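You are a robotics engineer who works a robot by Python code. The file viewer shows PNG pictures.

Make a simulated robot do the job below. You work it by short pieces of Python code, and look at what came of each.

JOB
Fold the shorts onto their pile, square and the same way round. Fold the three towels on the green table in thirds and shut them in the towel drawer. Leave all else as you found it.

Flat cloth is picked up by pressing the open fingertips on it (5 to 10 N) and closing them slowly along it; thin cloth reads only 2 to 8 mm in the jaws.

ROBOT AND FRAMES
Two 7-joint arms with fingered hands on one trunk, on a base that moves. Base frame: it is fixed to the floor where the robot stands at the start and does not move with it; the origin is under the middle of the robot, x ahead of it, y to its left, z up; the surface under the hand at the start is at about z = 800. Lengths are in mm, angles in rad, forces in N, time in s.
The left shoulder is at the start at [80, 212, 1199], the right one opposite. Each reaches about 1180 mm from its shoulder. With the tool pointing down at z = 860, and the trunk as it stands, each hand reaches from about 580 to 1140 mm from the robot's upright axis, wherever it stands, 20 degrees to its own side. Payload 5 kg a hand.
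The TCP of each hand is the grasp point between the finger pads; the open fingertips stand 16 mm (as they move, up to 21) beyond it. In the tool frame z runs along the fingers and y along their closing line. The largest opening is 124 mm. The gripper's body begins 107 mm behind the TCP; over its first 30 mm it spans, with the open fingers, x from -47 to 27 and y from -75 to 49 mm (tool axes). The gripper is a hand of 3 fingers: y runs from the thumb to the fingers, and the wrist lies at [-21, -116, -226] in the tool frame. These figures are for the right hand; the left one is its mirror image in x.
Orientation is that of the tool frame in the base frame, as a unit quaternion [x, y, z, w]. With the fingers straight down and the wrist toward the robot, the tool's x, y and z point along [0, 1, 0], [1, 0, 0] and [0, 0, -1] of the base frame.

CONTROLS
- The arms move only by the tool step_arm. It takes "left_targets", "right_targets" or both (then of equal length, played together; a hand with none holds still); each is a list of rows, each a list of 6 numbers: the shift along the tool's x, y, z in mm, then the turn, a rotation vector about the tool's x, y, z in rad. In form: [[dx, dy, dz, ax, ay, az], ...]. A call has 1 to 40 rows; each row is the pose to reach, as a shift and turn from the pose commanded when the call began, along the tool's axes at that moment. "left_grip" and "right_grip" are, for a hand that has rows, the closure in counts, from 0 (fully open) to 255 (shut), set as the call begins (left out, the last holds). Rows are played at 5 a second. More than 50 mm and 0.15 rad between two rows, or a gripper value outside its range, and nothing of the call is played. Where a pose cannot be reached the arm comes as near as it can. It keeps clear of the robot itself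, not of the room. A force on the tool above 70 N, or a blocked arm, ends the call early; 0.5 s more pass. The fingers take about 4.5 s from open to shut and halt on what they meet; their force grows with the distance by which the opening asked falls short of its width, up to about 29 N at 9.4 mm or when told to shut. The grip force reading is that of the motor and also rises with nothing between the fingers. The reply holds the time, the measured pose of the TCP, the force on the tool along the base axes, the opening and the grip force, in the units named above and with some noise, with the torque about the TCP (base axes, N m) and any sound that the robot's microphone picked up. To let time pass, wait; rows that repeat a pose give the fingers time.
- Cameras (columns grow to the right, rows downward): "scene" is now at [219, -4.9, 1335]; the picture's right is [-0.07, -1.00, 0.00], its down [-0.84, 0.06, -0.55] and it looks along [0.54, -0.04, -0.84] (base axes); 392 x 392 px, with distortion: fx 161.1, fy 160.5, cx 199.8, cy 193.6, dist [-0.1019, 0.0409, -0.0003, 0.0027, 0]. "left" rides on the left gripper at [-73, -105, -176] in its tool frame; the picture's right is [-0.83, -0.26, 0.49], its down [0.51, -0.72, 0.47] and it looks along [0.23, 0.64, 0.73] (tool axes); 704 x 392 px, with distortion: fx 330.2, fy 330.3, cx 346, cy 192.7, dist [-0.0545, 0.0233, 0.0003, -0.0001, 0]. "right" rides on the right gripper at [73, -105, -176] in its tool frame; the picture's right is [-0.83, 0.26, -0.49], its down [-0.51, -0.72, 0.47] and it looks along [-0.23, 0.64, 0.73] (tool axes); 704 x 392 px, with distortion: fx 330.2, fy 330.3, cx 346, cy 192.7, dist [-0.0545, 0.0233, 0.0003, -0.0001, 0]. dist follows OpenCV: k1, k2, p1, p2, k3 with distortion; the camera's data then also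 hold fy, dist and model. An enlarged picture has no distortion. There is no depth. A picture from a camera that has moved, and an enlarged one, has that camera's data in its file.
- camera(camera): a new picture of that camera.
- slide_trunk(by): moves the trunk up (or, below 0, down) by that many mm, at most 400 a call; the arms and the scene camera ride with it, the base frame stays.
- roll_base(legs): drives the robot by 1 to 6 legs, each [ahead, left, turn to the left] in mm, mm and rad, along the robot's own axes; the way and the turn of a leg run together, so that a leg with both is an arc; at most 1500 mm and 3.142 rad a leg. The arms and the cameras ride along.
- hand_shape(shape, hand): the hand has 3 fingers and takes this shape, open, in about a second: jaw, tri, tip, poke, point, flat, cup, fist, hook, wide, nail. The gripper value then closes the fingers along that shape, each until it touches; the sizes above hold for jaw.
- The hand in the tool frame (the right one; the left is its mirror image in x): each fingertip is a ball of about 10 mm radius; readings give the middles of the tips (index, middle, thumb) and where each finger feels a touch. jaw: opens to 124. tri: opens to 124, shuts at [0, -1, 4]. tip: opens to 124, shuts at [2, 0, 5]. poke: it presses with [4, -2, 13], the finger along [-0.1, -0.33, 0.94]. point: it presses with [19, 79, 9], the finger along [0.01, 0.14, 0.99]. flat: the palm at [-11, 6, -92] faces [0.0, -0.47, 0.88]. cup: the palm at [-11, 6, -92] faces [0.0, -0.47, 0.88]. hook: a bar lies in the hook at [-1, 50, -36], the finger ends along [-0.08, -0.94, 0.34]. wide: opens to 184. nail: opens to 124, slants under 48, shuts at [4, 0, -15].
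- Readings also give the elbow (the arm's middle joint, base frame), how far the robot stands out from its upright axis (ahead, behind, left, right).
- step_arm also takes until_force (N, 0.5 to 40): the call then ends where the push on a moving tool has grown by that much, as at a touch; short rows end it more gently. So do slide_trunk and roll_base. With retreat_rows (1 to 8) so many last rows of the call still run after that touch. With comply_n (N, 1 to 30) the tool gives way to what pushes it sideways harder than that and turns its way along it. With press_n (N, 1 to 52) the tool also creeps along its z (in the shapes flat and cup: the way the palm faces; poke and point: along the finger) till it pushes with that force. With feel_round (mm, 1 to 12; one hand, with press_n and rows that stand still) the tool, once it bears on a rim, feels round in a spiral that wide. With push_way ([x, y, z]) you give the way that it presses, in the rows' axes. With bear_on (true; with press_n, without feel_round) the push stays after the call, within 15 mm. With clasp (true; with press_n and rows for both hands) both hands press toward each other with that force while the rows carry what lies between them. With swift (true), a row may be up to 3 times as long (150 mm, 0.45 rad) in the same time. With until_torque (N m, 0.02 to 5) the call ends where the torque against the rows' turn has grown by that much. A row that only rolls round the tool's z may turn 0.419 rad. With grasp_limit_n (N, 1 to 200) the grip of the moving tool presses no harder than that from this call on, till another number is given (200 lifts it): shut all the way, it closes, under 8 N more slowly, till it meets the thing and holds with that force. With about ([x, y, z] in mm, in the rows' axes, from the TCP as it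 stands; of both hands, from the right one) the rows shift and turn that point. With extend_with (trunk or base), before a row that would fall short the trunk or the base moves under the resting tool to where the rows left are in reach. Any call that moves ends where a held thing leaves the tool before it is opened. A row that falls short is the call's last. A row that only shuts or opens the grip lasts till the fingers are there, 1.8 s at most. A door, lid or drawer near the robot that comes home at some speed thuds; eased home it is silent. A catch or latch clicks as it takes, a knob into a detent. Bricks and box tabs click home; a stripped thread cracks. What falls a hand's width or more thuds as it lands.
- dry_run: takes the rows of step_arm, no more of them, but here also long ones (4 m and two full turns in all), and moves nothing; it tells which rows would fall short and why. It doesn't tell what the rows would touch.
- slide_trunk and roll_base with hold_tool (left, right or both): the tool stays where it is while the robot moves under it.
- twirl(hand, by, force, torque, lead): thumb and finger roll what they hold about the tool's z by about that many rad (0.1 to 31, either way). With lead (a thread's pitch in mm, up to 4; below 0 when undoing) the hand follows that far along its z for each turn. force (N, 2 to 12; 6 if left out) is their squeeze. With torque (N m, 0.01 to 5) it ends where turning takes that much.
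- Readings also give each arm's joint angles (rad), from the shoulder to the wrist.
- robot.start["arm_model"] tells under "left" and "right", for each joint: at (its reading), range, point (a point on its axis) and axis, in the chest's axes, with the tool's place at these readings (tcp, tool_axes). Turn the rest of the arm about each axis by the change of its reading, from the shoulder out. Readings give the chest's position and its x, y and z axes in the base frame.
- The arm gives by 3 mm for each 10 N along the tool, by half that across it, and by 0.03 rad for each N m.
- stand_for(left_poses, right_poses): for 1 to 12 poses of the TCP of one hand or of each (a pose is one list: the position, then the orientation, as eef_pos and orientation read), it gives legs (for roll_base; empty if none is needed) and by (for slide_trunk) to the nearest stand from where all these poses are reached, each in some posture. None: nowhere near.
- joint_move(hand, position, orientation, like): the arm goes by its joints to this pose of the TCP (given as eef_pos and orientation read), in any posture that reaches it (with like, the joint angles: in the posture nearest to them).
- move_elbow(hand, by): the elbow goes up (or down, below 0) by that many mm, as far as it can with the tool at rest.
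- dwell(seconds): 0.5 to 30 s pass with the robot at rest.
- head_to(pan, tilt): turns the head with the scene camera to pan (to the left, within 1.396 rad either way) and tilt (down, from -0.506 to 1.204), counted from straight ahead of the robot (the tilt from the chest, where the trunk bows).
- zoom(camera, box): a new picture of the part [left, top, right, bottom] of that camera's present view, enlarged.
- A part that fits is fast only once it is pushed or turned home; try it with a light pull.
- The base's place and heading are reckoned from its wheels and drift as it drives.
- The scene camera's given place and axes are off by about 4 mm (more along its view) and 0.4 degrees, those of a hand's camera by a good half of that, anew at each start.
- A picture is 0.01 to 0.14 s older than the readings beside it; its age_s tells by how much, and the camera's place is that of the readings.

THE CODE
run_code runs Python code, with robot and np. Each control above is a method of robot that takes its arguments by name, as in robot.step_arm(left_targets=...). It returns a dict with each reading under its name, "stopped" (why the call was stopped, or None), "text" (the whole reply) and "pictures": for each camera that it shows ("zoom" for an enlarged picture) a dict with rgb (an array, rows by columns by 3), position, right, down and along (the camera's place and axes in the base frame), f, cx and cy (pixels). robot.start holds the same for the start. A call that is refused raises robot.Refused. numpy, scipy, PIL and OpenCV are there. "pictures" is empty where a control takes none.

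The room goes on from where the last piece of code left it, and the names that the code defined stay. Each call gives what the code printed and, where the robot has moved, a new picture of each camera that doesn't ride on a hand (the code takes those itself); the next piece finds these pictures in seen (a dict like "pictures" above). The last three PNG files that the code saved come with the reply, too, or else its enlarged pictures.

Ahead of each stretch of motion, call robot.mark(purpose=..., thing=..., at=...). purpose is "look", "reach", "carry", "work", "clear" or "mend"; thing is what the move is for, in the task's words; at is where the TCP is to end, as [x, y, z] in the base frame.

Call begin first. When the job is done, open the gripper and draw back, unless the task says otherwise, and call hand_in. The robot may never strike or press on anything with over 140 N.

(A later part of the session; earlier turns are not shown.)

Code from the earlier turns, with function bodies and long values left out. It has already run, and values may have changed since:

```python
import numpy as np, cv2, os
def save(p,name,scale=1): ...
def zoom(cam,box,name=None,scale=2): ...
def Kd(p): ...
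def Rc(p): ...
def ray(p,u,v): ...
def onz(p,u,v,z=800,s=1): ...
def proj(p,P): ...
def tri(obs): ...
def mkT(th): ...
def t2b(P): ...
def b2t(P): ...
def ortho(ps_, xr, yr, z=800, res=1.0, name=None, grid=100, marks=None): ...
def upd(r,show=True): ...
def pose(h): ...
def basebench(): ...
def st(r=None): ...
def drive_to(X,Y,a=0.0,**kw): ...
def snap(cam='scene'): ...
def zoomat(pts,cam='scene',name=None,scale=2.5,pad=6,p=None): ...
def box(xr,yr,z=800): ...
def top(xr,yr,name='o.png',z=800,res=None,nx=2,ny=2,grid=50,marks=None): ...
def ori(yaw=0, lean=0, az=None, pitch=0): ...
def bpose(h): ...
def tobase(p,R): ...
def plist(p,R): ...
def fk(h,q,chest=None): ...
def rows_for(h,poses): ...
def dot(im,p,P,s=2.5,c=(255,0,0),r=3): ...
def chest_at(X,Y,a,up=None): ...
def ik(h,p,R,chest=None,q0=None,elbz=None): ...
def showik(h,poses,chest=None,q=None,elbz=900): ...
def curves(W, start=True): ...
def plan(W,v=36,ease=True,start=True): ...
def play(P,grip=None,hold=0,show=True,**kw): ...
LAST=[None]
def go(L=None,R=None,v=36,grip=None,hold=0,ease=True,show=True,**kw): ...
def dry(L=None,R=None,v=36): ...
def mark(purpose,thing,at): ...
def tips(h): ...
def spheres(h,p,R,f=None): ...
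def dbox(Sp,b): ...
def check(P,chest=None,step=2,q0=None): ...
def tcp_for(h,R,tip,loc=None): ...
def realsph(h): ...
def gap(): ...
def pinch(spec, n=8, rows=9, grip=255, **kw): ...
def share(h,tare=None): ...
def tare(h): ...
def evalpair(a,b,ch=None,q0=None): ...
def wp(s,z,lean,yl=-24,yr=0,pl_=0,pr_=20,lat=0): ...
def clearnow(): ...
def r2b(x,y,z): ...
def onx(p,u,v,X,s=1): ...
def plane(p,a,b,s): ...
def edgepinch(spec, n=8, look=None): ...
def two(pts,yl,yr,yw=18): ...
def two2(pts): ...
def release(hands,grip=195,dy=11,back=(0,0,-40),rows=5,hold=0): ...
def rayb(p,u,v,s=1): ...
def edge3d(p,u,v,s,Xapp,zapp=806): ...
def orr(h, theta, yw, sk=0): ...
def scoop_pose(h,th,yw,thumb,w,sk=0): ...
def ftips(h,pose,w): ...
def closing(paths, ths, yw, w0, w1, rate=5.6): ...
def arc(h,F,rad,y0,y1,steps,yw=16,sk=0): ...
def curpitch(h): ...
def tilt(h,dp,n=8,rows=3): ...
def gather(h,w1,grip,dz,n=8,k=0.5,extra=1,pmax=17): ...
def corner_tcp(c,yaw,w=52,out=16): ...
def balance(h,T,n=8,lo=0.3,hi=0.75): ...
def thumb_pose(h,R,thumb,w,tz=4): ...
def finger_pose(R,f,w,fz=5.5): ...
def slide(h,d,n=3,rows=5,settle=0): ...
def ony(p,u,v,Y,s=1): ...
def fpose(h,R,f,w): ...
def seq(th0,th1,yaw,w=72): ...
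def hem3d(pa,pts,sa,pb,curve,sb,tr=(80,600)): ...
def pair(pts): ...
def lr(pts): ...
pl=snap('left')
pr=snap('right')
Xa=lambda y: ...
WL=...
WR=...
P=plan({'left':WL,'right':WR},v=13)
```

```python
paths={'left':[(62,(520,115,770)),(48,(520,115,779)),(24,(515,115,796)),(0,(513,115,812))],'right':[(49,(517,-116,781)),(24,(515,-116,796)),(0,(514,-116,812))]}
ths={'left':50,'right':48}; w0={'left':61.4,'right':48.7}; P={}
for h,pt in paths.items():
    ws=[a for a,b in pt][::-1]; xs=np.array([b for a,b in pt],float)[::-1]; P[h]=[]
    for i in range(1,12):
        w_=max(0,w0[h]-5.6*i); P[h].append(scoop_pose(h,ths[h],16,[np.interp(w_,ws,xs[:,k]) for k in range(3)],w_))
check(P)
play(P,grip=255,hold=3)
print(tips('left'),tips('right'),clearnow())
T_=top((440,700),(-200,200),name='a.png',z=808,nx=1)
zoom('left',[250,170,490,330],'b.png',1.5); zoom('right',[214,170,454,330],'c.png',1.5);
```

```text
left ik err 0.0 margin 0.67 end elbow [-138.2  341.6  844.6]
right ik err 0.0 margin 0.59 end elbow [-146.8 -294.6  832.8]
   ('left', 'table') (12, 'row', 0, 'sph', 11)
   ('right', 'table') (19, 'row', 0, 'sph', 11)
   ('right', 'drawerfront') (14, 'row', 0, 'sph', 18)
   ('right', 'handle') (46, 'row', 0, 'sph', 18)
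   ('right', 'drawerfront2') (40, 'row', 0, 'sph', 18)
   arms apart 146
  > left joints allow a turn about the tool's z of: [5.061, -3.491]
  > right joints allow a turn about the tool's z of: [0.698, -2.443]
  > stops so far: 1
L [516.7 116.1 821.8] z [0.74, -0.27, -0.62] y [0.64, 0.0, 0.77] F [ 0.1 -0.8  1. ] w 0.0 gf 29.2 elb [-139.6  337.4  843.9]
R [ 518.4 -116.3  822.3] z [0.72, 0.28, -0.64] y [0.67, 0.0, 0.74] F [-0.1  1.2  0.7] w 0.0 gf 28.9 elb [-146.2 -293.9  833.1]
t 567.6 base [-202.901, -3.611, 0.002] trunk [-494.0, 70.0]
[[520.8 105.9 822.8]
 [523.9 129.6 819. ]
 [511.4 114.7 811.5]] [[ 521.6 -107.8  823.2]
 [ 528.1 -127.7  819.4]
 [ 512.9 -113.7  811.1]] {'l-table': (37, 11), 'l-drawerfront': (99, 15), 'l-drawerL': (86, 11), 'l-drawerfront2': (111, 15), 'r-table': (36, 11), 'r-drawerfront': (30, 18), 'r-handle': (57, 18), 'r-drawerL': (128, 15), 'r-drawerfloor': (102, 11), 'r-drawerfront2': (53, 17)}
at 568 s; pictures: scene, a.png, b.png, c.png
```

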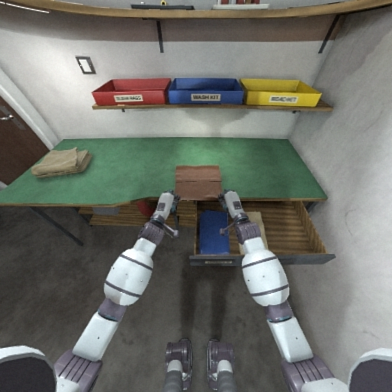

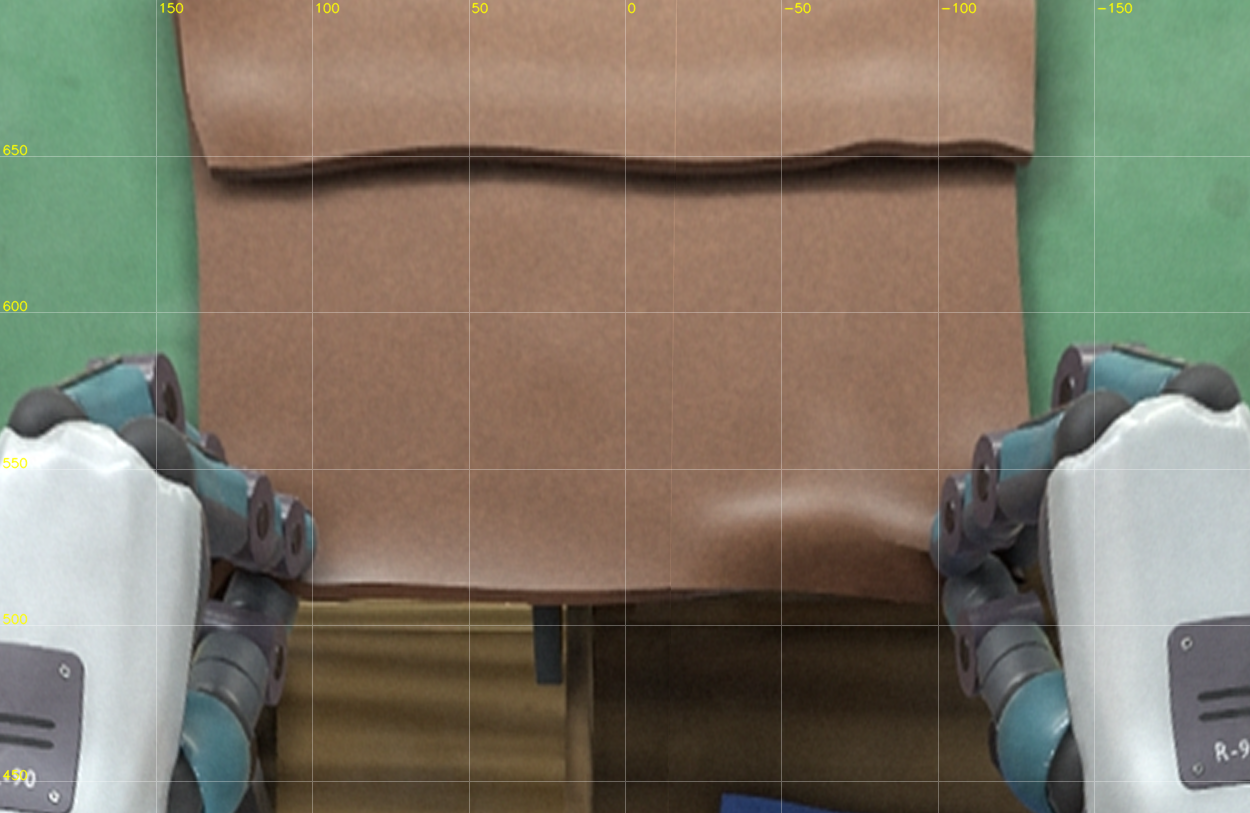

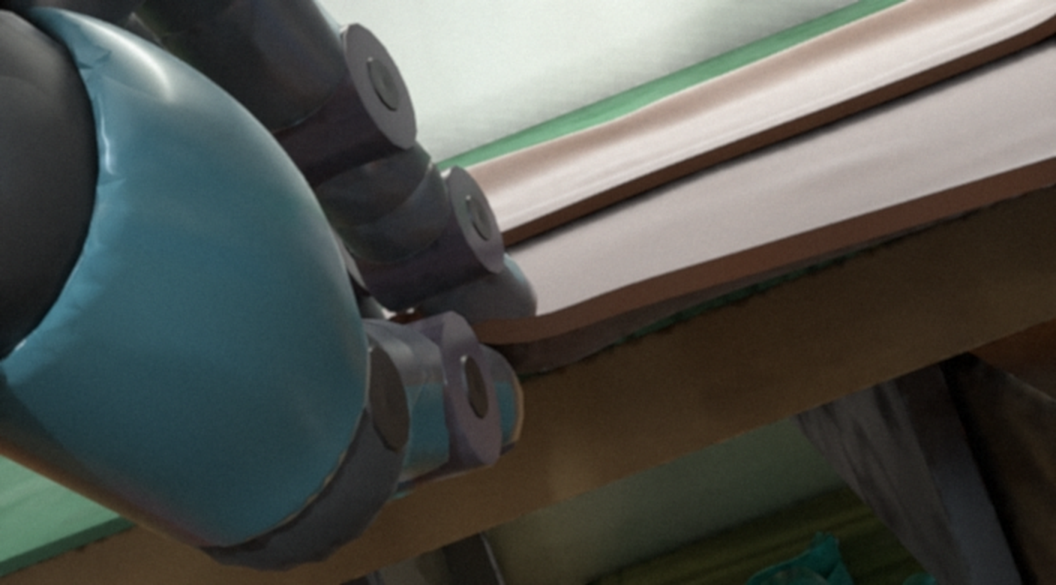

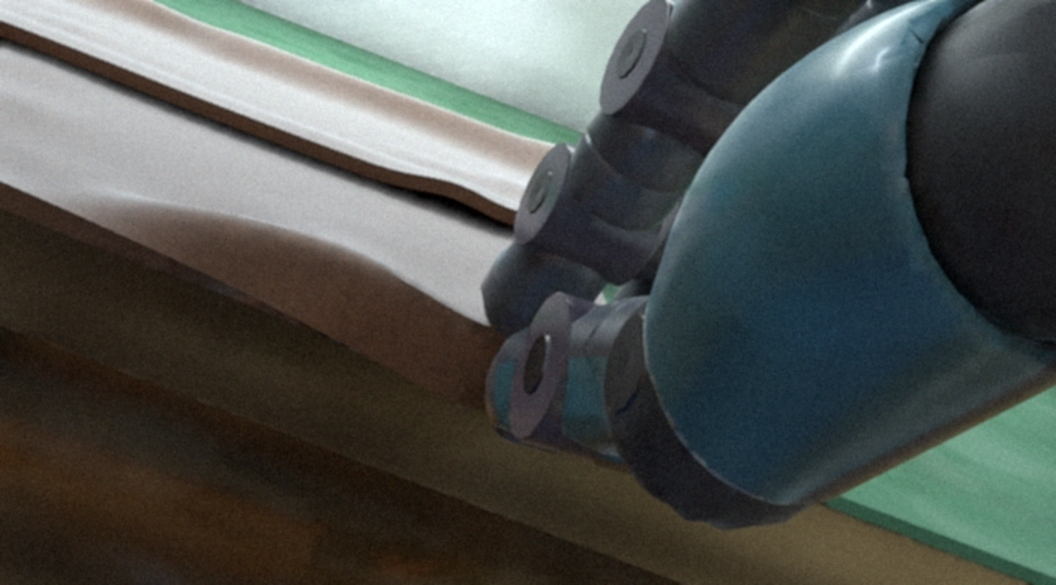

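```python
zoomat(box((490,560),(-150,-60),810),'scene','a.png',2.2)
zoom('right',[290,220,400,290],'b.png',1.5)
save(snap('left'),'c.png',1.6)
print(LAST[0]['text'])
```

```text
t: 567.6
left_eef_pos: [421.9, 320.1, 821.8]
left_orientation: [0.533, 0.723, 0.285, 0.333]
left_wrist_force: [0.4, -0.7, 1.0]
left_mean force: [0.27, -0.8, 0.96]
left_torque: [0.04, 0.15, 0.05]
left_gripper_width: 0.0
left_gripper_force: 29.2
left_shape: jaw
left_fingertips: [[-9.2, 3.4, 5.2], [15.0, 2.5, 3.3], [-0.6, -11.3, 2.8]]
left_joint angles: [0.309, 0.291, -0.279, 1.84, -0.389, -0.202, 0.829]
left_elbow: [-267.0, 249.0, 843.9]
right_eef_pos: [519.9, 109.3, 822.3]
right_orientation: [0.441, 0.791, 0.408, 0.111]
right_wrist_force: [-0.6, 1.1, 0.7]
right_mean force: [-0.54, 0.86, 0.71]
right_torque: [-0.07, 0.06, -0.13]
right_gripper_width: 0.0
right_gripper_force: 28.9
right_shape: jaw
right_fingertips: [[7.7, 2.8, 4.1], [-13.5, 4.3, 5.7], [1.6, -12.0, 4.0]]
right_joint angles: [0.295, 0.183, -0.187, 1.848, 0.138, -0.243, 0.218]
right_elbow: [-11.0, -328.1, 833.1]
left joints allow a turn about the tool's z of: [5.061, -3.491]
right joints allow a turn about the tool's z of: [0.698, -2.443]
trunk travel left (down, up): [-494.0, 70.0]
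robot x, y, heading: [-183.1, -87.5, 0.43]
stands out: [750.0, 260.0, 420.0, 360.0]
chest position: [-154.6, -72.5, 1312.7]
chest axes: [[0.8528, 0.3878, -0.3497], [-0.4139, 0.9103, 0.0], [0.3183, 0.1448, 0.9369]]
head pan, tilt: [0.0, 0.848]
stops so far: 1
at 568 s; pictures: a.png, b.png, c.png
```

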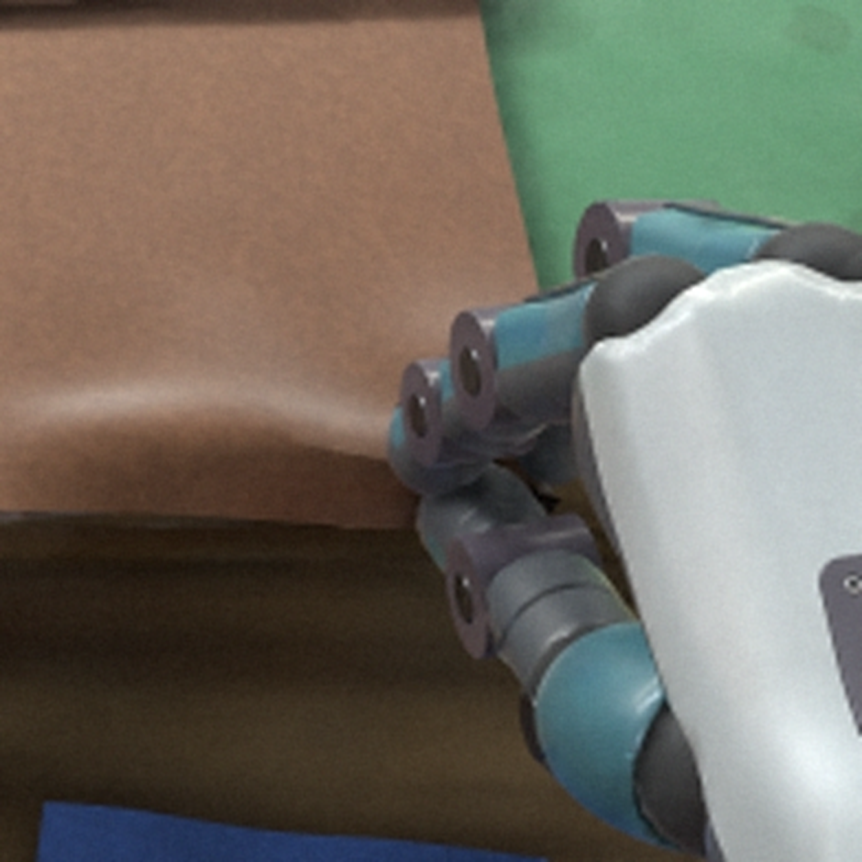

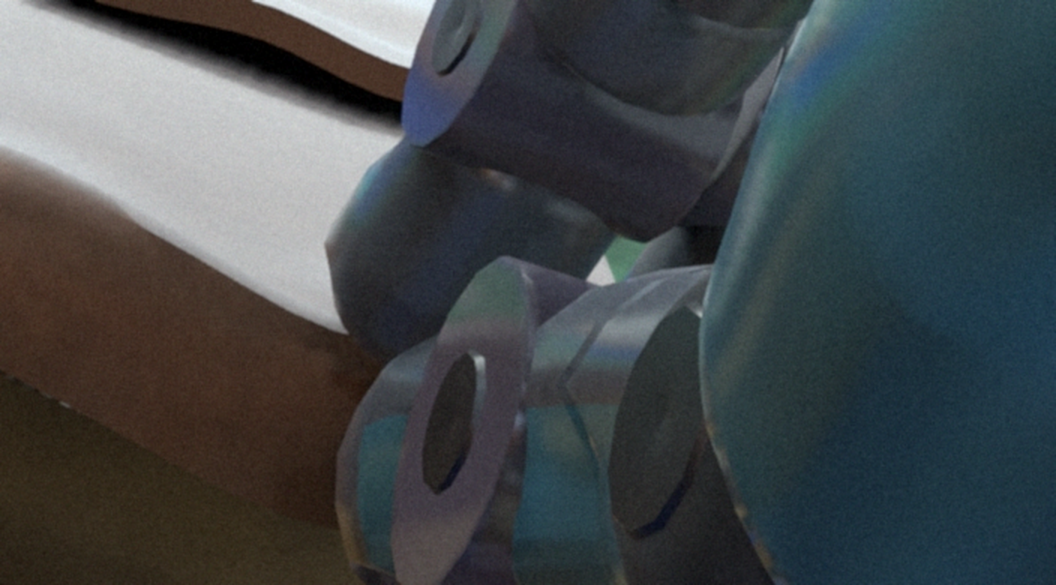

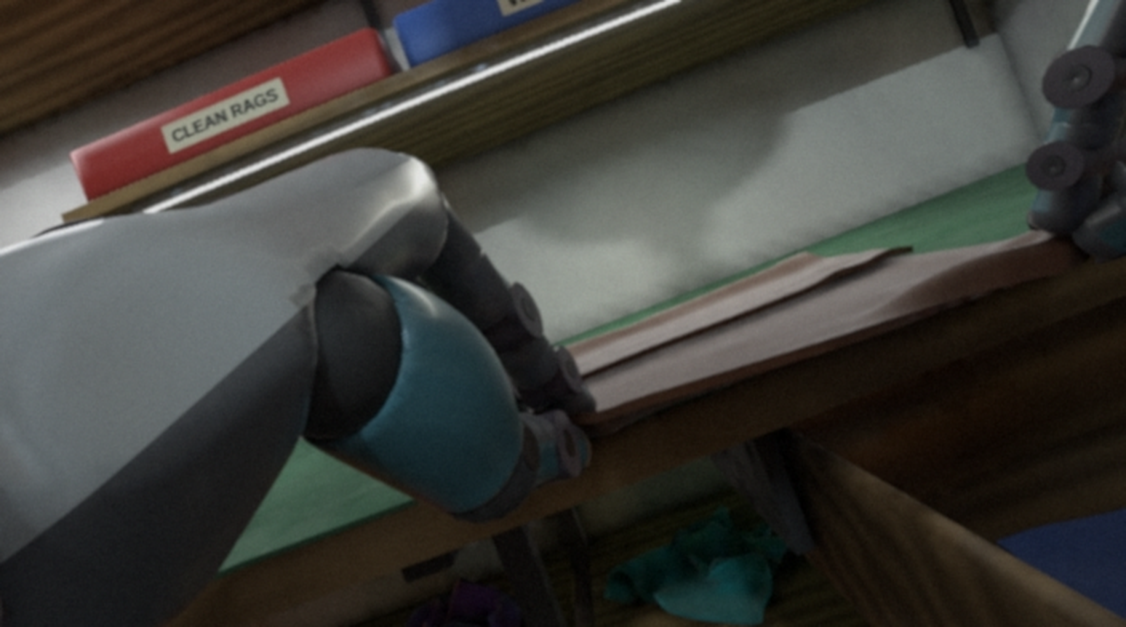

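```python
pt=[(60,(497,-117,782)),(30,(503,-117,798)),(0,(511,-116,812))]
ws=[a for a,b in pt][::-1]; xs=np.array([b for a,b in pt],float)[::-1]; P={'right':[]}
for i in range(1,11):
    w_=min(60,6*i); P['right'].append(scoop_pose('right',48,16,[np.interp(w_,ws,xs[:,k]) for k in range(3)],w_))
check(P)
mark('mend','brown towel',P['right'][-1][0]); play(P,grip=130)
print(tips('right'),clearnow())
zs=zoomat(box((480,560),(-150,-40),800),'scene','a.png',2.2)
zr=zoom('right',[200,200,420,340],'b.png',1.5)
zl=zoom('left',[540,90,704,220],'c.png',1.5)
```

```text
right ik err 0.0 margin 0.59 end elbow [-144.5 -295.4  833. ]
   ('right', 'table') (33, 'row', 9, 'sph', 11)
   ('right', 'drawerfront') (26, 'row', 9, 'sph', 18)
   ('right', 'handle') (52, 'row', 9, 'sph', 18)
   ('right', 'drawerfront2') (47, 'row', 9, 'sph', 17)
  > right joints allow a turn about the tool's z of: [0.698, -2.443]
  > stops so far: 1
L [516.8 116.1 821.8] z [0.74, -0.27, -0.62] y [0.64, 0.0, 0.77] F [-0.4 -0.6  0.6] w 0.0 gf 29.4 elb [-139.2  338.3  844. ]
R [ 520.7 -118.4  814.5] z [0.72, 0.27, -0.64] y [0.67, -0.0, 0.74] F [-0.2  0.6  0.6] w 61.1 gf 0.0 elb [-144.7 -295.6  832.9]
t 570.1 base [-202.901, -3.611, 0.0] trunk [-494.0, 70.0]
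[[ 549.2 -109.4  842.5]
 [ 554.5 -132.1  838.4]
 [ 495.8 -117.   780.8]] {'l-table': (37, 11), 'l-drawerfront': (99, 15), 'l-drawerL': (86, 11), 'l-drawerfront2': (111, 15), 'r-table': (33, 11), 'r-drawerfront': (26, 18), 'r-handle': (52, 18), 'r-drawerL': (123, 15), 'r-drawerfloor': (94, 11), 'r-drawerfront2': (47, 17)}
at 570 s; pictures: scene, a.png, b.png, c.png
```

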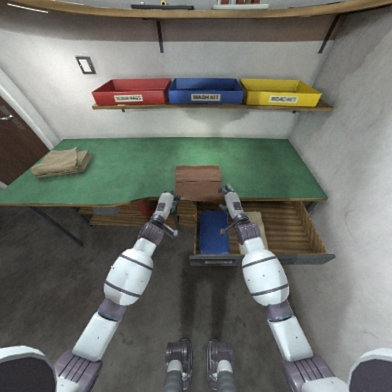

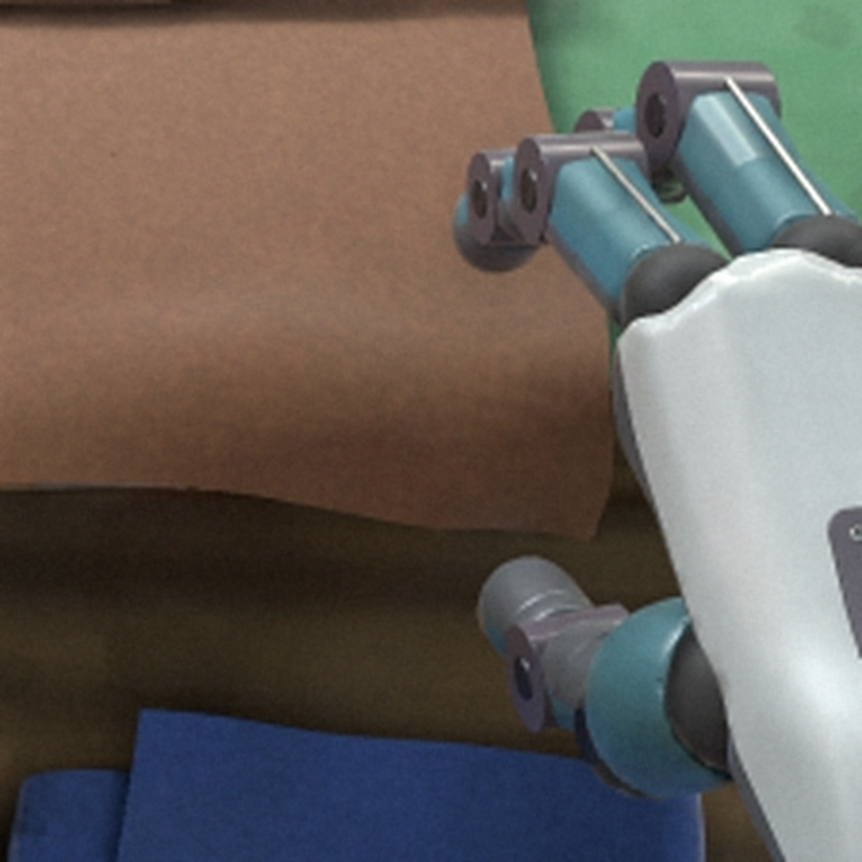

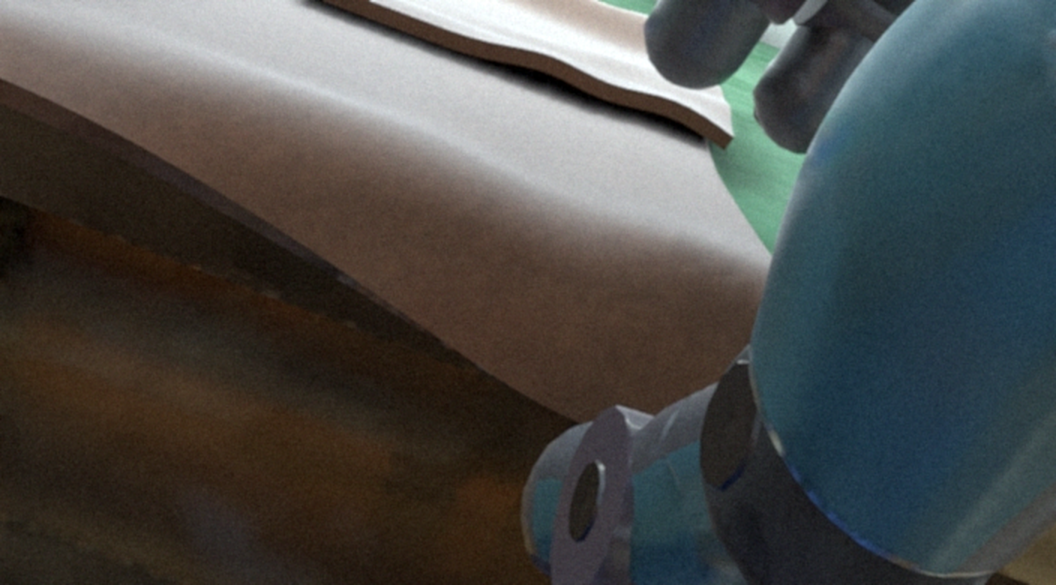

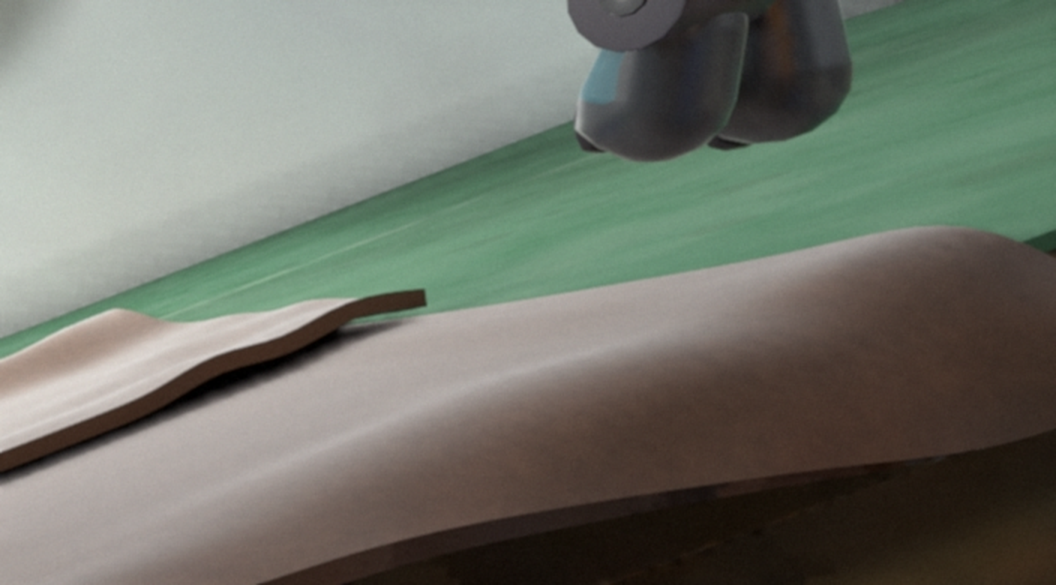

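```python
cur=[(0,488),(100,486),(200,489),(300,508),(400,524),(500,530),(594,539),(680,548)]
hem3d(zr,[(575,422),(500,380),(400,315),(300,260),(150,170)],1.5,zs,cur,2.2)
print('thumb ball seen at',np.round(proj(zs,t2b([tips('right')[2]]))*2.2), 'index',np.round(proj(zs,t2b([tips('right')[0]]))*2.2))
print('corner',np.round(onx(zs,594,539,512,2.2)),np.round(onx(zs,594,539,518,2.2)))
print(np.round(proj(zr,t2b(tips('right')))*1.5))
```

```text
(575, 422) [ 507. -110.  788.] 0.5
(500, 380) [506. -98. 790.] 0.5
(400, 315) [504. -81. 795.] 0.2
(300, 260) [507. -64. 796.] 0.3
(150, 170) [509. -38. 800.] 0.3
thumb ball seen at [[538. 591.]] index [[507. 207.]]
corner [ 512. -131.  778.] [ 518. -132.  770.]
[[697.  49.]
 [805. 111.]
 [597. 517.]]
at 570 s; pictures: none, as the robot has not moved
```

```python
WR=[scoop_pose('right',46,16,(497,-115,770),66),scoop_pose('right',45,16,(508,-114,766),70),scoop_pose('right',45,16,(522,-114,768),70)]
P=plan({'right':WR},v=9); check(P,step=1)
for b in P['right']: print(ftips('right',b,70).tolist())
play(P,grip=107)
print(tips('right'),clearnow())
zs=zoomat(box((480,560),(-150,-40),800),'scene','a.png',2.2)
zr=zoom('right',[200,220,420,360],'b.png',1.5)
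```

```text
right ik err 0.0 margin 0.58 end elbow [-111.2 -292.6  834.3]
   ('right', 'table') (3, 'row', 5, 'sph', 11)
   ('right', 'drawerfront') (4, 'row', 5, 'sph', 18)
   ('right', 'handle') (46, 'row', 3, 'sph', 18)
   ('right', 'drawerfront2') (29, 'row', 5, 'sph', 18)
[[554.0, -107.0, 841.0], [559.0, -131.0, 835.0], [494.0, -116.0, 773.0]]
[[558.0, -106.0, 834.0], [563.0, -130.0, 828.0], [496.0, -115.0, 768.0]]
[[566.0, -105.0, 831.0], [572.0, -129.0, 826.0], [504.0, -114.0, 766.0]]
[[575.0, -105.0, 831.0], [581.0, -129.0, 825.0], [513.0, -114.0, 766.0]]
[[582.0, -105.0, 832.0], [587.0, -129.0, 826.0], [519.0, -114.0, 767.0]]
[[585.0, -105.0, 833.0], [590.0, -129.0, 827.0], [522.0, -114.0, 768.0]]
  > right joints allow a turn about the tool's z of: [3.491, -5.061]
  > stops so far: 1
L [516.8 116.1 821.7] z [0.74, -0.27, -0.62] y [0.64, 0.0, 0.77] F [-0.1 -0.5  0.7] w 0.0 gf 29.4 elb [-139.6  337.4  844. ]
R [ 551.5 -114.8  802. ] z [0.68, 0.28, -0.68] y [0.7, -0.0, 0.71] F [-0.3  1.1  1. ] w 71.0 gf 0.1 elb [-111.4 -292.2  833.9]
t 571.6 base [-202.901, -3.611, 0.002] trunk [-494.0, 70.0]
[[ 585.3 -104.1  831.9]
 [ 590.  -129.3  827.3]
 [ 521.8 -115.   765.7]] {'l-table': (37, 11), 'l-drawerfront': (99, 15), 'l-drawerL': (85, 11), 'l-drawerfront2': (111, 15), 'r-table': (3, 11), 'r-drawerfront': (3, 18), 'r-handle': (45, 18), 'r-drawerL': (120, 15), 'r-drawerfloor': (84, 11), 'r-drawerfront2': (28, 18)}
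at 572 s; pictures: scene, a.png, b.png
```

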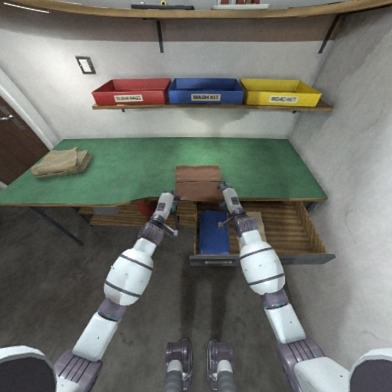

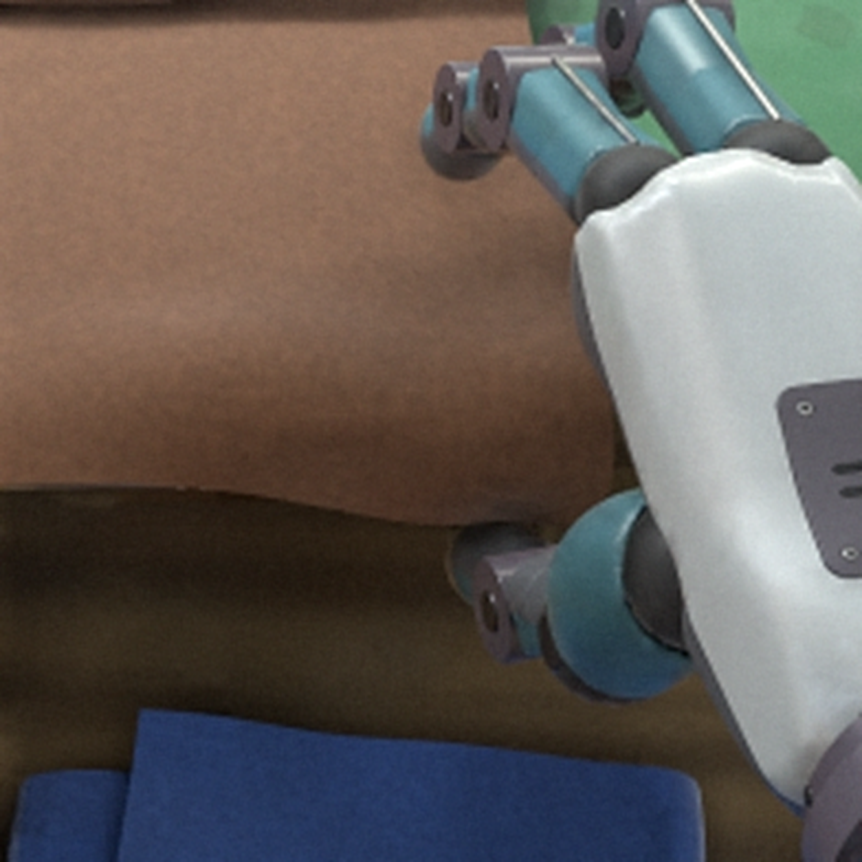

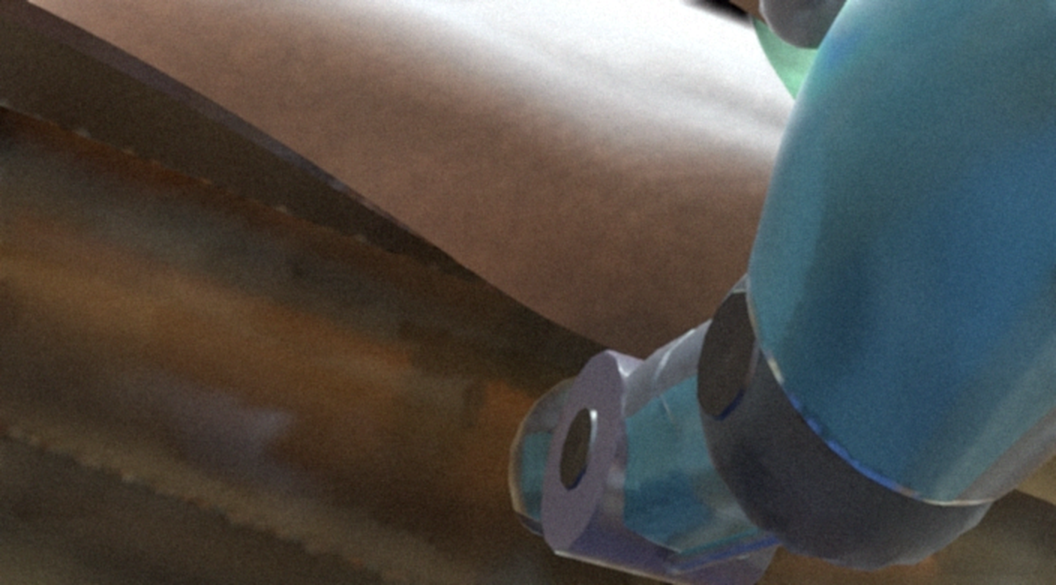

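```python
pt=[(71,(522,-114,768)),(56,(521,-114,779)),(40,(519,-114,790)),(20,(515,-114,802)),(0,(513,-114,813))]
ws=[a for a,b in pt][::-1]; xs=np.array([b for a,b in pt],float)[::-1]; P={'right':[]}
for i in range(1,14):
    w_=max(0,71-5.6*i); P['right'].append(scoop_pose('right',45,16,[np.interp(w_,ws,xs[:,k]) for k in range(3)],w_))
check(P,step=1)
mark('reach','brown towel',P['right'][-1][0]); play(P,grip=255,hold=3)
print(tips('right'),clearnow())
T_=top((440,700),(-200,200),name='a.png',z=808,nx=1)
zr=zoom('right',[214,170,454,330],'b.png',1.5); save(snap('left'),'c.png',1.6)
```

```text
right ik err 0.0 margin 0.58 end elbow [-142.4 -293.3  832.7]
   ('right', 'table') (5, 'row', 0, 'sph', 11)
   ('right', 'drawerfront') (6, 'row', 0, 'sph', 18)
   ('right', 'handle') (48, 'row', 0, 'sph', 18)
   ('right', 'drawerfront2') (32, 'row', 0, 'sph', 18)
  > right joints allow a turn about the tool's z of: [3.491, -2.443]
  > stops so far: 1
L [516.8 116.1 821.8] z [0.74, -0.27, -0.62] y [0.64, 0.0, 0.77] F [-0.1 -0.4  0.9] w 0.0 gf 28.7 elb [-139.2  338.2  844. ]
R [ 517.4 -115.4  823.5] z [0.68, 0.28, -0.68] y [0.71, 0.0, 0.7] F [0.4 0.9 0.9] w 0.0 gf 29.0 elb [-141.5 -293.6  833. ]
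t 575.1 base [-202.901, -3.611, 0.002] trunk [-494.0, 70.0]
[[ 524.  -104.6  825.2]
 [ 523.9 -131.6  817. ]
 [ 513.9 -113.5  814.2]] {'l-table': (37, 11), 'l-drawerfront': (99, 15), 'l-drawerL': (86, 11), 'l-drawerfront2': (111, 15), 'r-table': (38, 11), 'r-drawerfront': (34, 18), 'r-handle': (65, 18), 'r-drawerL': (128, 0), 'r-drawerfloor': (106, 11), 'r-drawerfront2': (61, 18)}
at 575 s; pictures: scene, a.png, b.png, c.png
```

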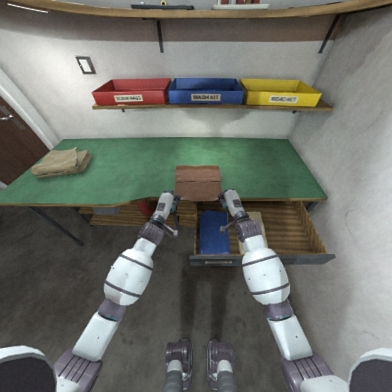

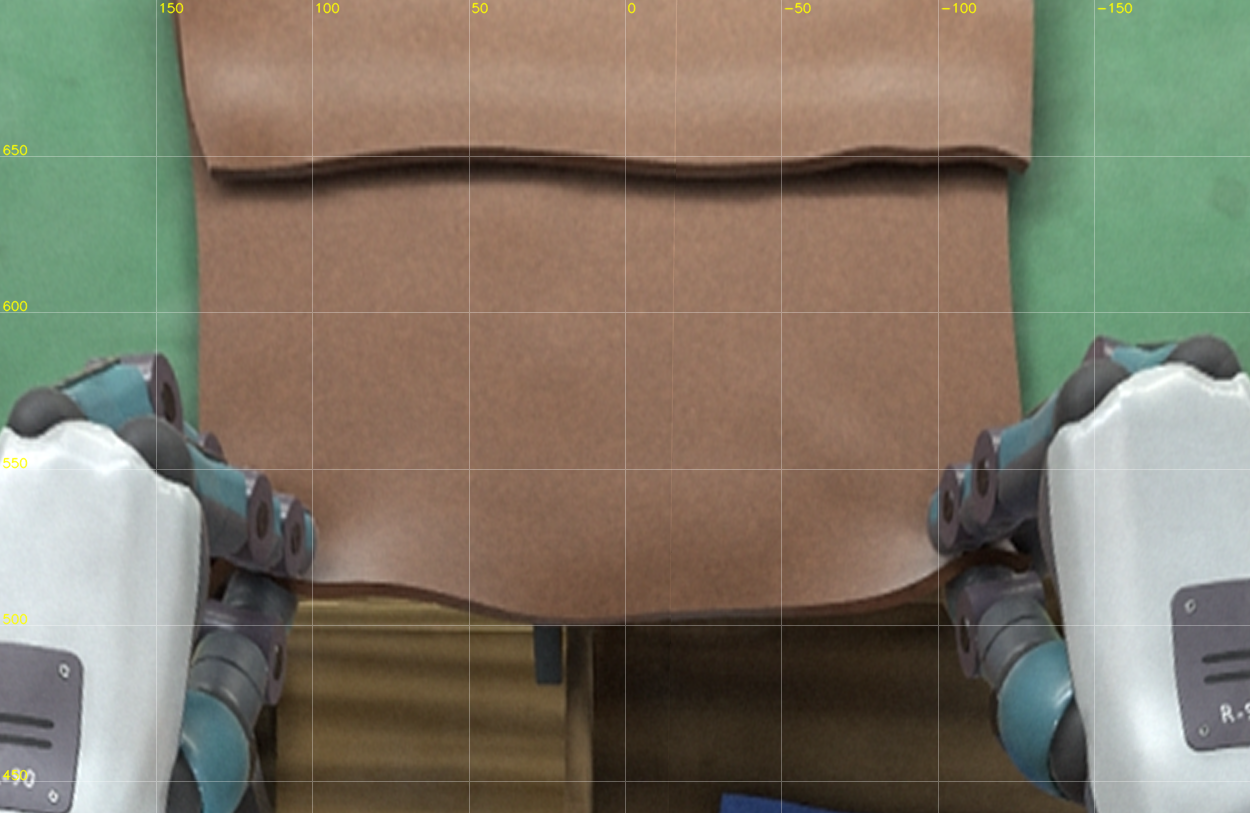

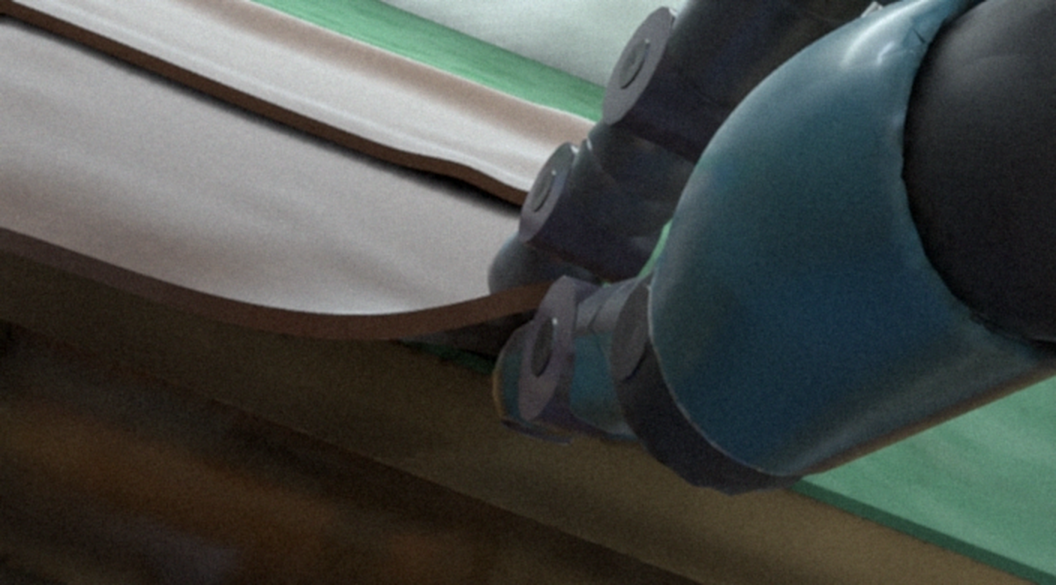

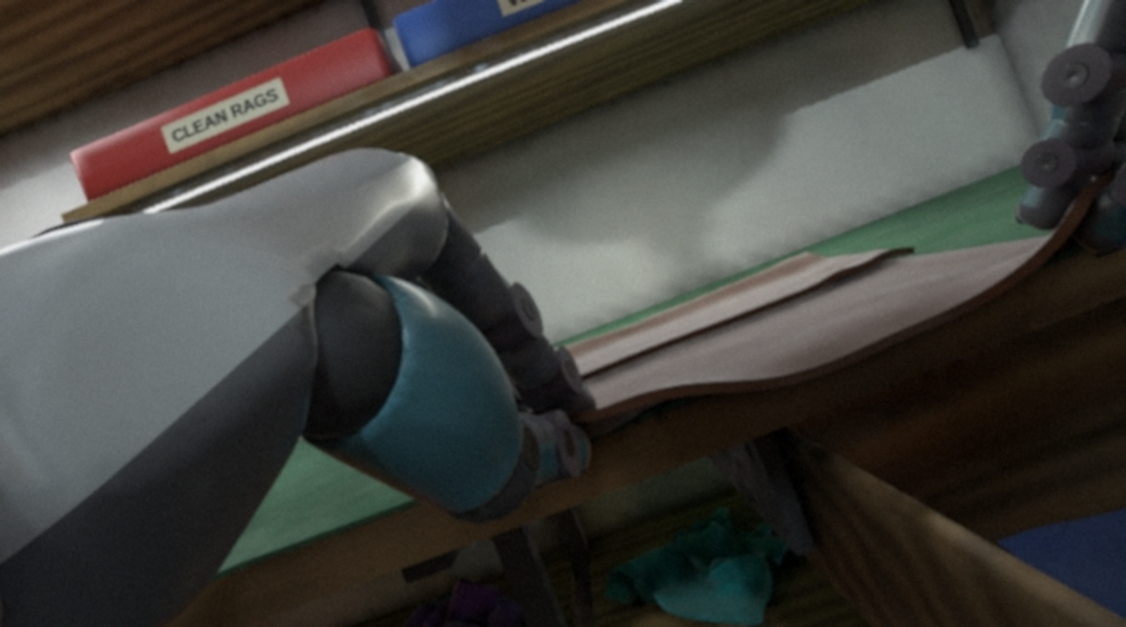

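```python
steps=[(150,42,.1,1),(120,24,.3,.98),(90,5,.5,.96),(60,-11,.75,1),(38,-20,.9,1.04),(22,-23,1,1.09)]
WL=arc('left',(637,808),119,116,124,steps); WR=arc('right',(636,808),117,-115,-107,steps)
P=plan({'left':WL,'right':WR},v=24); check(P)
if dry(L=WL,R=WR):
    mark('work','brown towel',[756,8,856]); play(P)
    print(clearnow())
    T_=top((540,900),(-220,240),name='a.png',z=815)
    save(snap('left'),'b.png',1.6); save(snap('right'),'c.png',1.6)
```

```text
left ik err 0.0 margin 0.47 end elbow [ 293.7  250.9 1131.9]
right ik err 0.0 margin 0.42 end elbow [ 288.4 -218.  1115.5]
   ('left', 'table') (37, 'row', 0, 'sph', 11)
   ('right', 'table') (38, 'row', 0, 'sph', 11)
   ('right', 'drawerfront') (38, 'row', 0, 'sph', 18)
   arms apart 144
dry 14 rows: every row is in reach
  > left joints allow a turn about the tool's z of: [0.349, -0.524]
  > right joints allow a turn about the tool's z of: [0.524, -0.349]
  > stops so far: 1
L [756.8 124.3 856.9] z [-0.38, -0.28, -0.88] y [0.92, -0.0, -0.39] F [ 0.1 -0.6  0.6] w 0.0 gf 29.2 elb [ 295.   256.8 1137. ]
R [ 753.9 -107.8  855.3] z [-0.38, 0.27, -0.89] y [0.92, -0.0, -0.39] F [-0.5  1.9  1.8] w 0.0 gf 29.3 elb [ 290.3 -233.6 1120.9]
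t 579.8 base [-202.992, -3.57, 0.002] trunk [-494.0, 70.0]
{'l-shelf': (96, 14), 'l-table': (42, 3), 'r-shelf': (99, 14), 'r-table': (41, 3)}
at 582 s; pictures: scene, a.png, b.png, c.png
```

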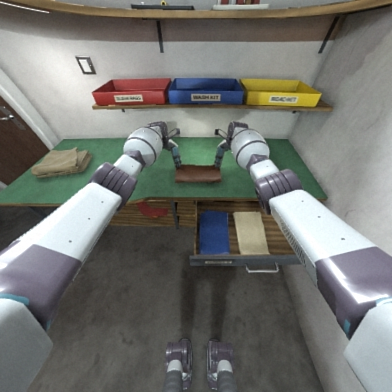

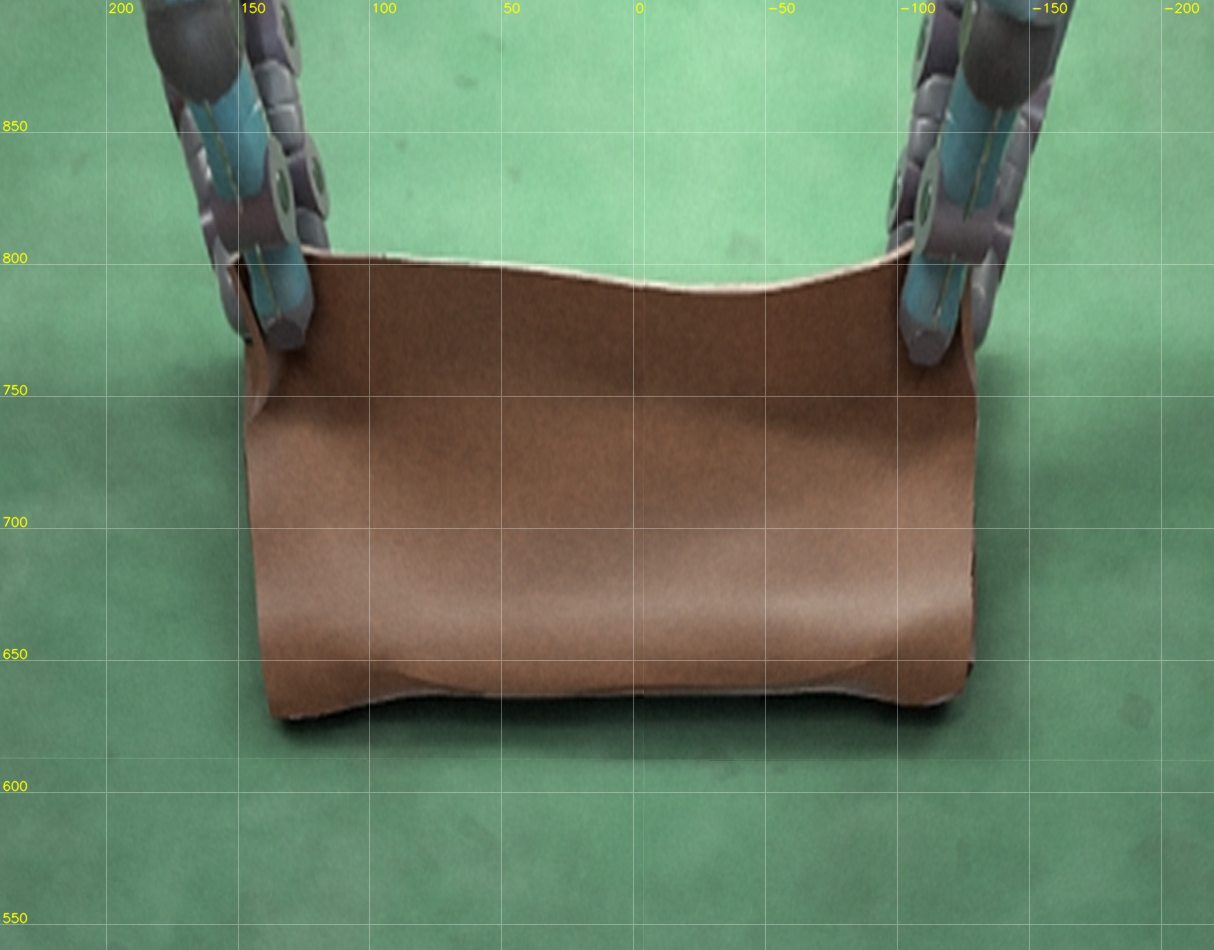

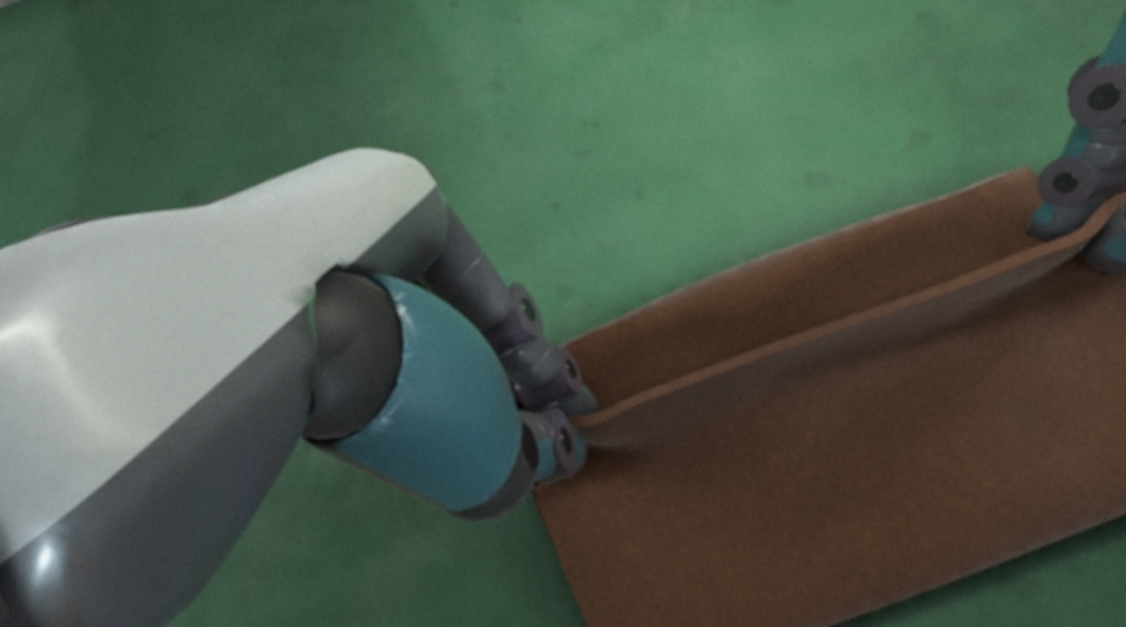

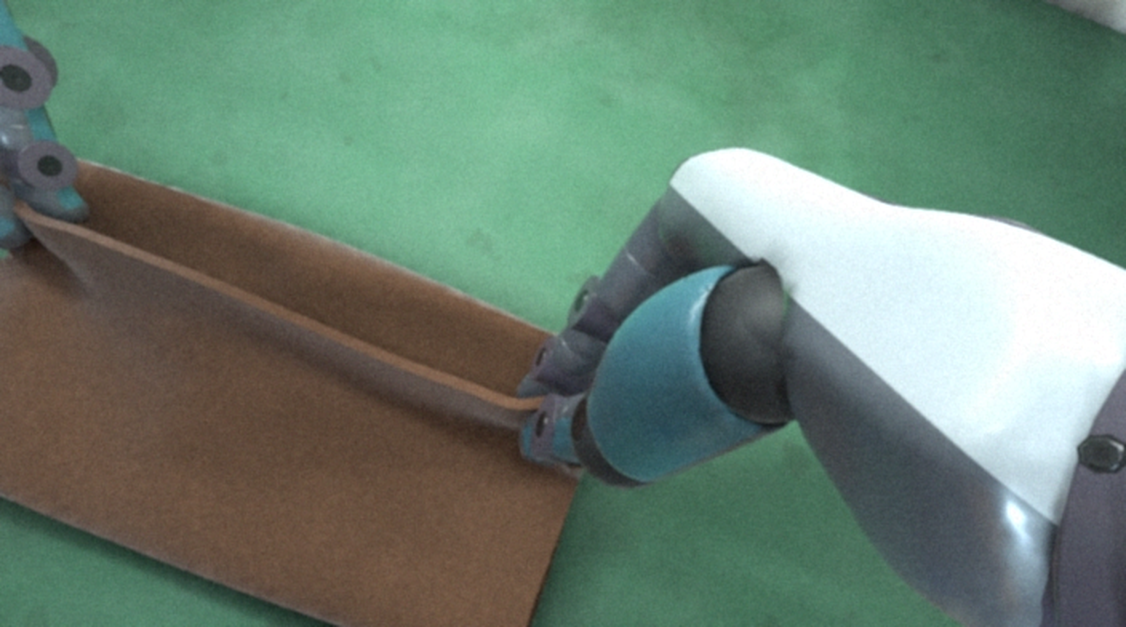

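```python
W={}
for h in ('left','right'):
    p,_=bpose(h); W[h]=[(p+[9,0,-1],orr(h,-20,16)),(p+[24,0,3],orr(h,-13,16)),(p+[39,0,20],orr(h,-5,16)),(p+[38,0,66],orr(h,5,16))]
P=plan(W,v=11); check(P); print(len(P['left']))
for a in P['right']: print(np.round(a[0]))
print(dry(L=W['left'],R=W['right']))
```

```text
left ik err 0.0 margin 0.47 end elbow [ 241.4  334.7 1060.9]
right ik err 0.0 margin 0.47 end elbow [ 234.4 -282.7 1030.4]
   ('left', 'table') (42, 'row', 0, 'sph', 3)
   ('right', 'table') (41, 'row', 0, 'sph', 3)
   arms apart 145
16
[ 757. -108.  855.]
[ 762. -108.  854.]
[ 767. -108.  855.]
[ 771. -108.  856.]
[ 775. -108.  857.]
[ 779. -108.  859.]
[ 783. -108.  862.]
[ 788. -108.  866.]
[ 792. -108.  870.]
[ 793. -108.  876.]
[ 793. -108.  882.]
[ 793. -108.  890.]
[ 793. -108.  899.]
[ 792. -108.  909.]
[ 792. -108.  917.]
[ 792. -108.  921.]
dry 6 rows: every row is in reach
True
at 582 s; pictures: scene
```

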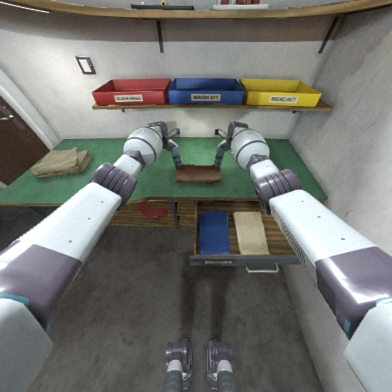

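```python
P=plan(W,v=13)
mark('clear','brown towel',[794,8,922]); play(P,grip=190)
print(clearnow())
T_=top((540,900),(-220,240),name='a.png',z=820)
save(snap('left'),'b.png',1.6); save(snap('right'),'c.png',1.6)
```

```text
> left joints allow a turn about the tool's z of: [1.047, -1.396]
  > right joints allow a turn about the tool's z of: [1.396, -1.047]
  > stops so far: 1
L [795.4 123.8 923. ] z [0.09, -0.27, -0.96] y [1.0, -0.0, 0.09] F [-0.1 -0.7  0.1] w 32.5 gf 0.0 elb [ 243.   337.5 1064. ]
R [ 792.2 -107.9  921.5] z [0.09, 0.27, -0.96] y [1.0, -0.01, 0.09] F [-0.3  1.7  1.6] w 31.3 gf 0.0 elb [ 234.3 -281.4 1028.9]
t 585.2 base [-202.901, -3.611, 0.0] trunk [-494.0, 70.0]
{'l-shelf': (114, 8), 'l-table': (122, 11), 'r-shelf': (117, 8), 'r-table': (121, 11)}
at 585 s; pictures: scene, a.png, b.png, c.png
```

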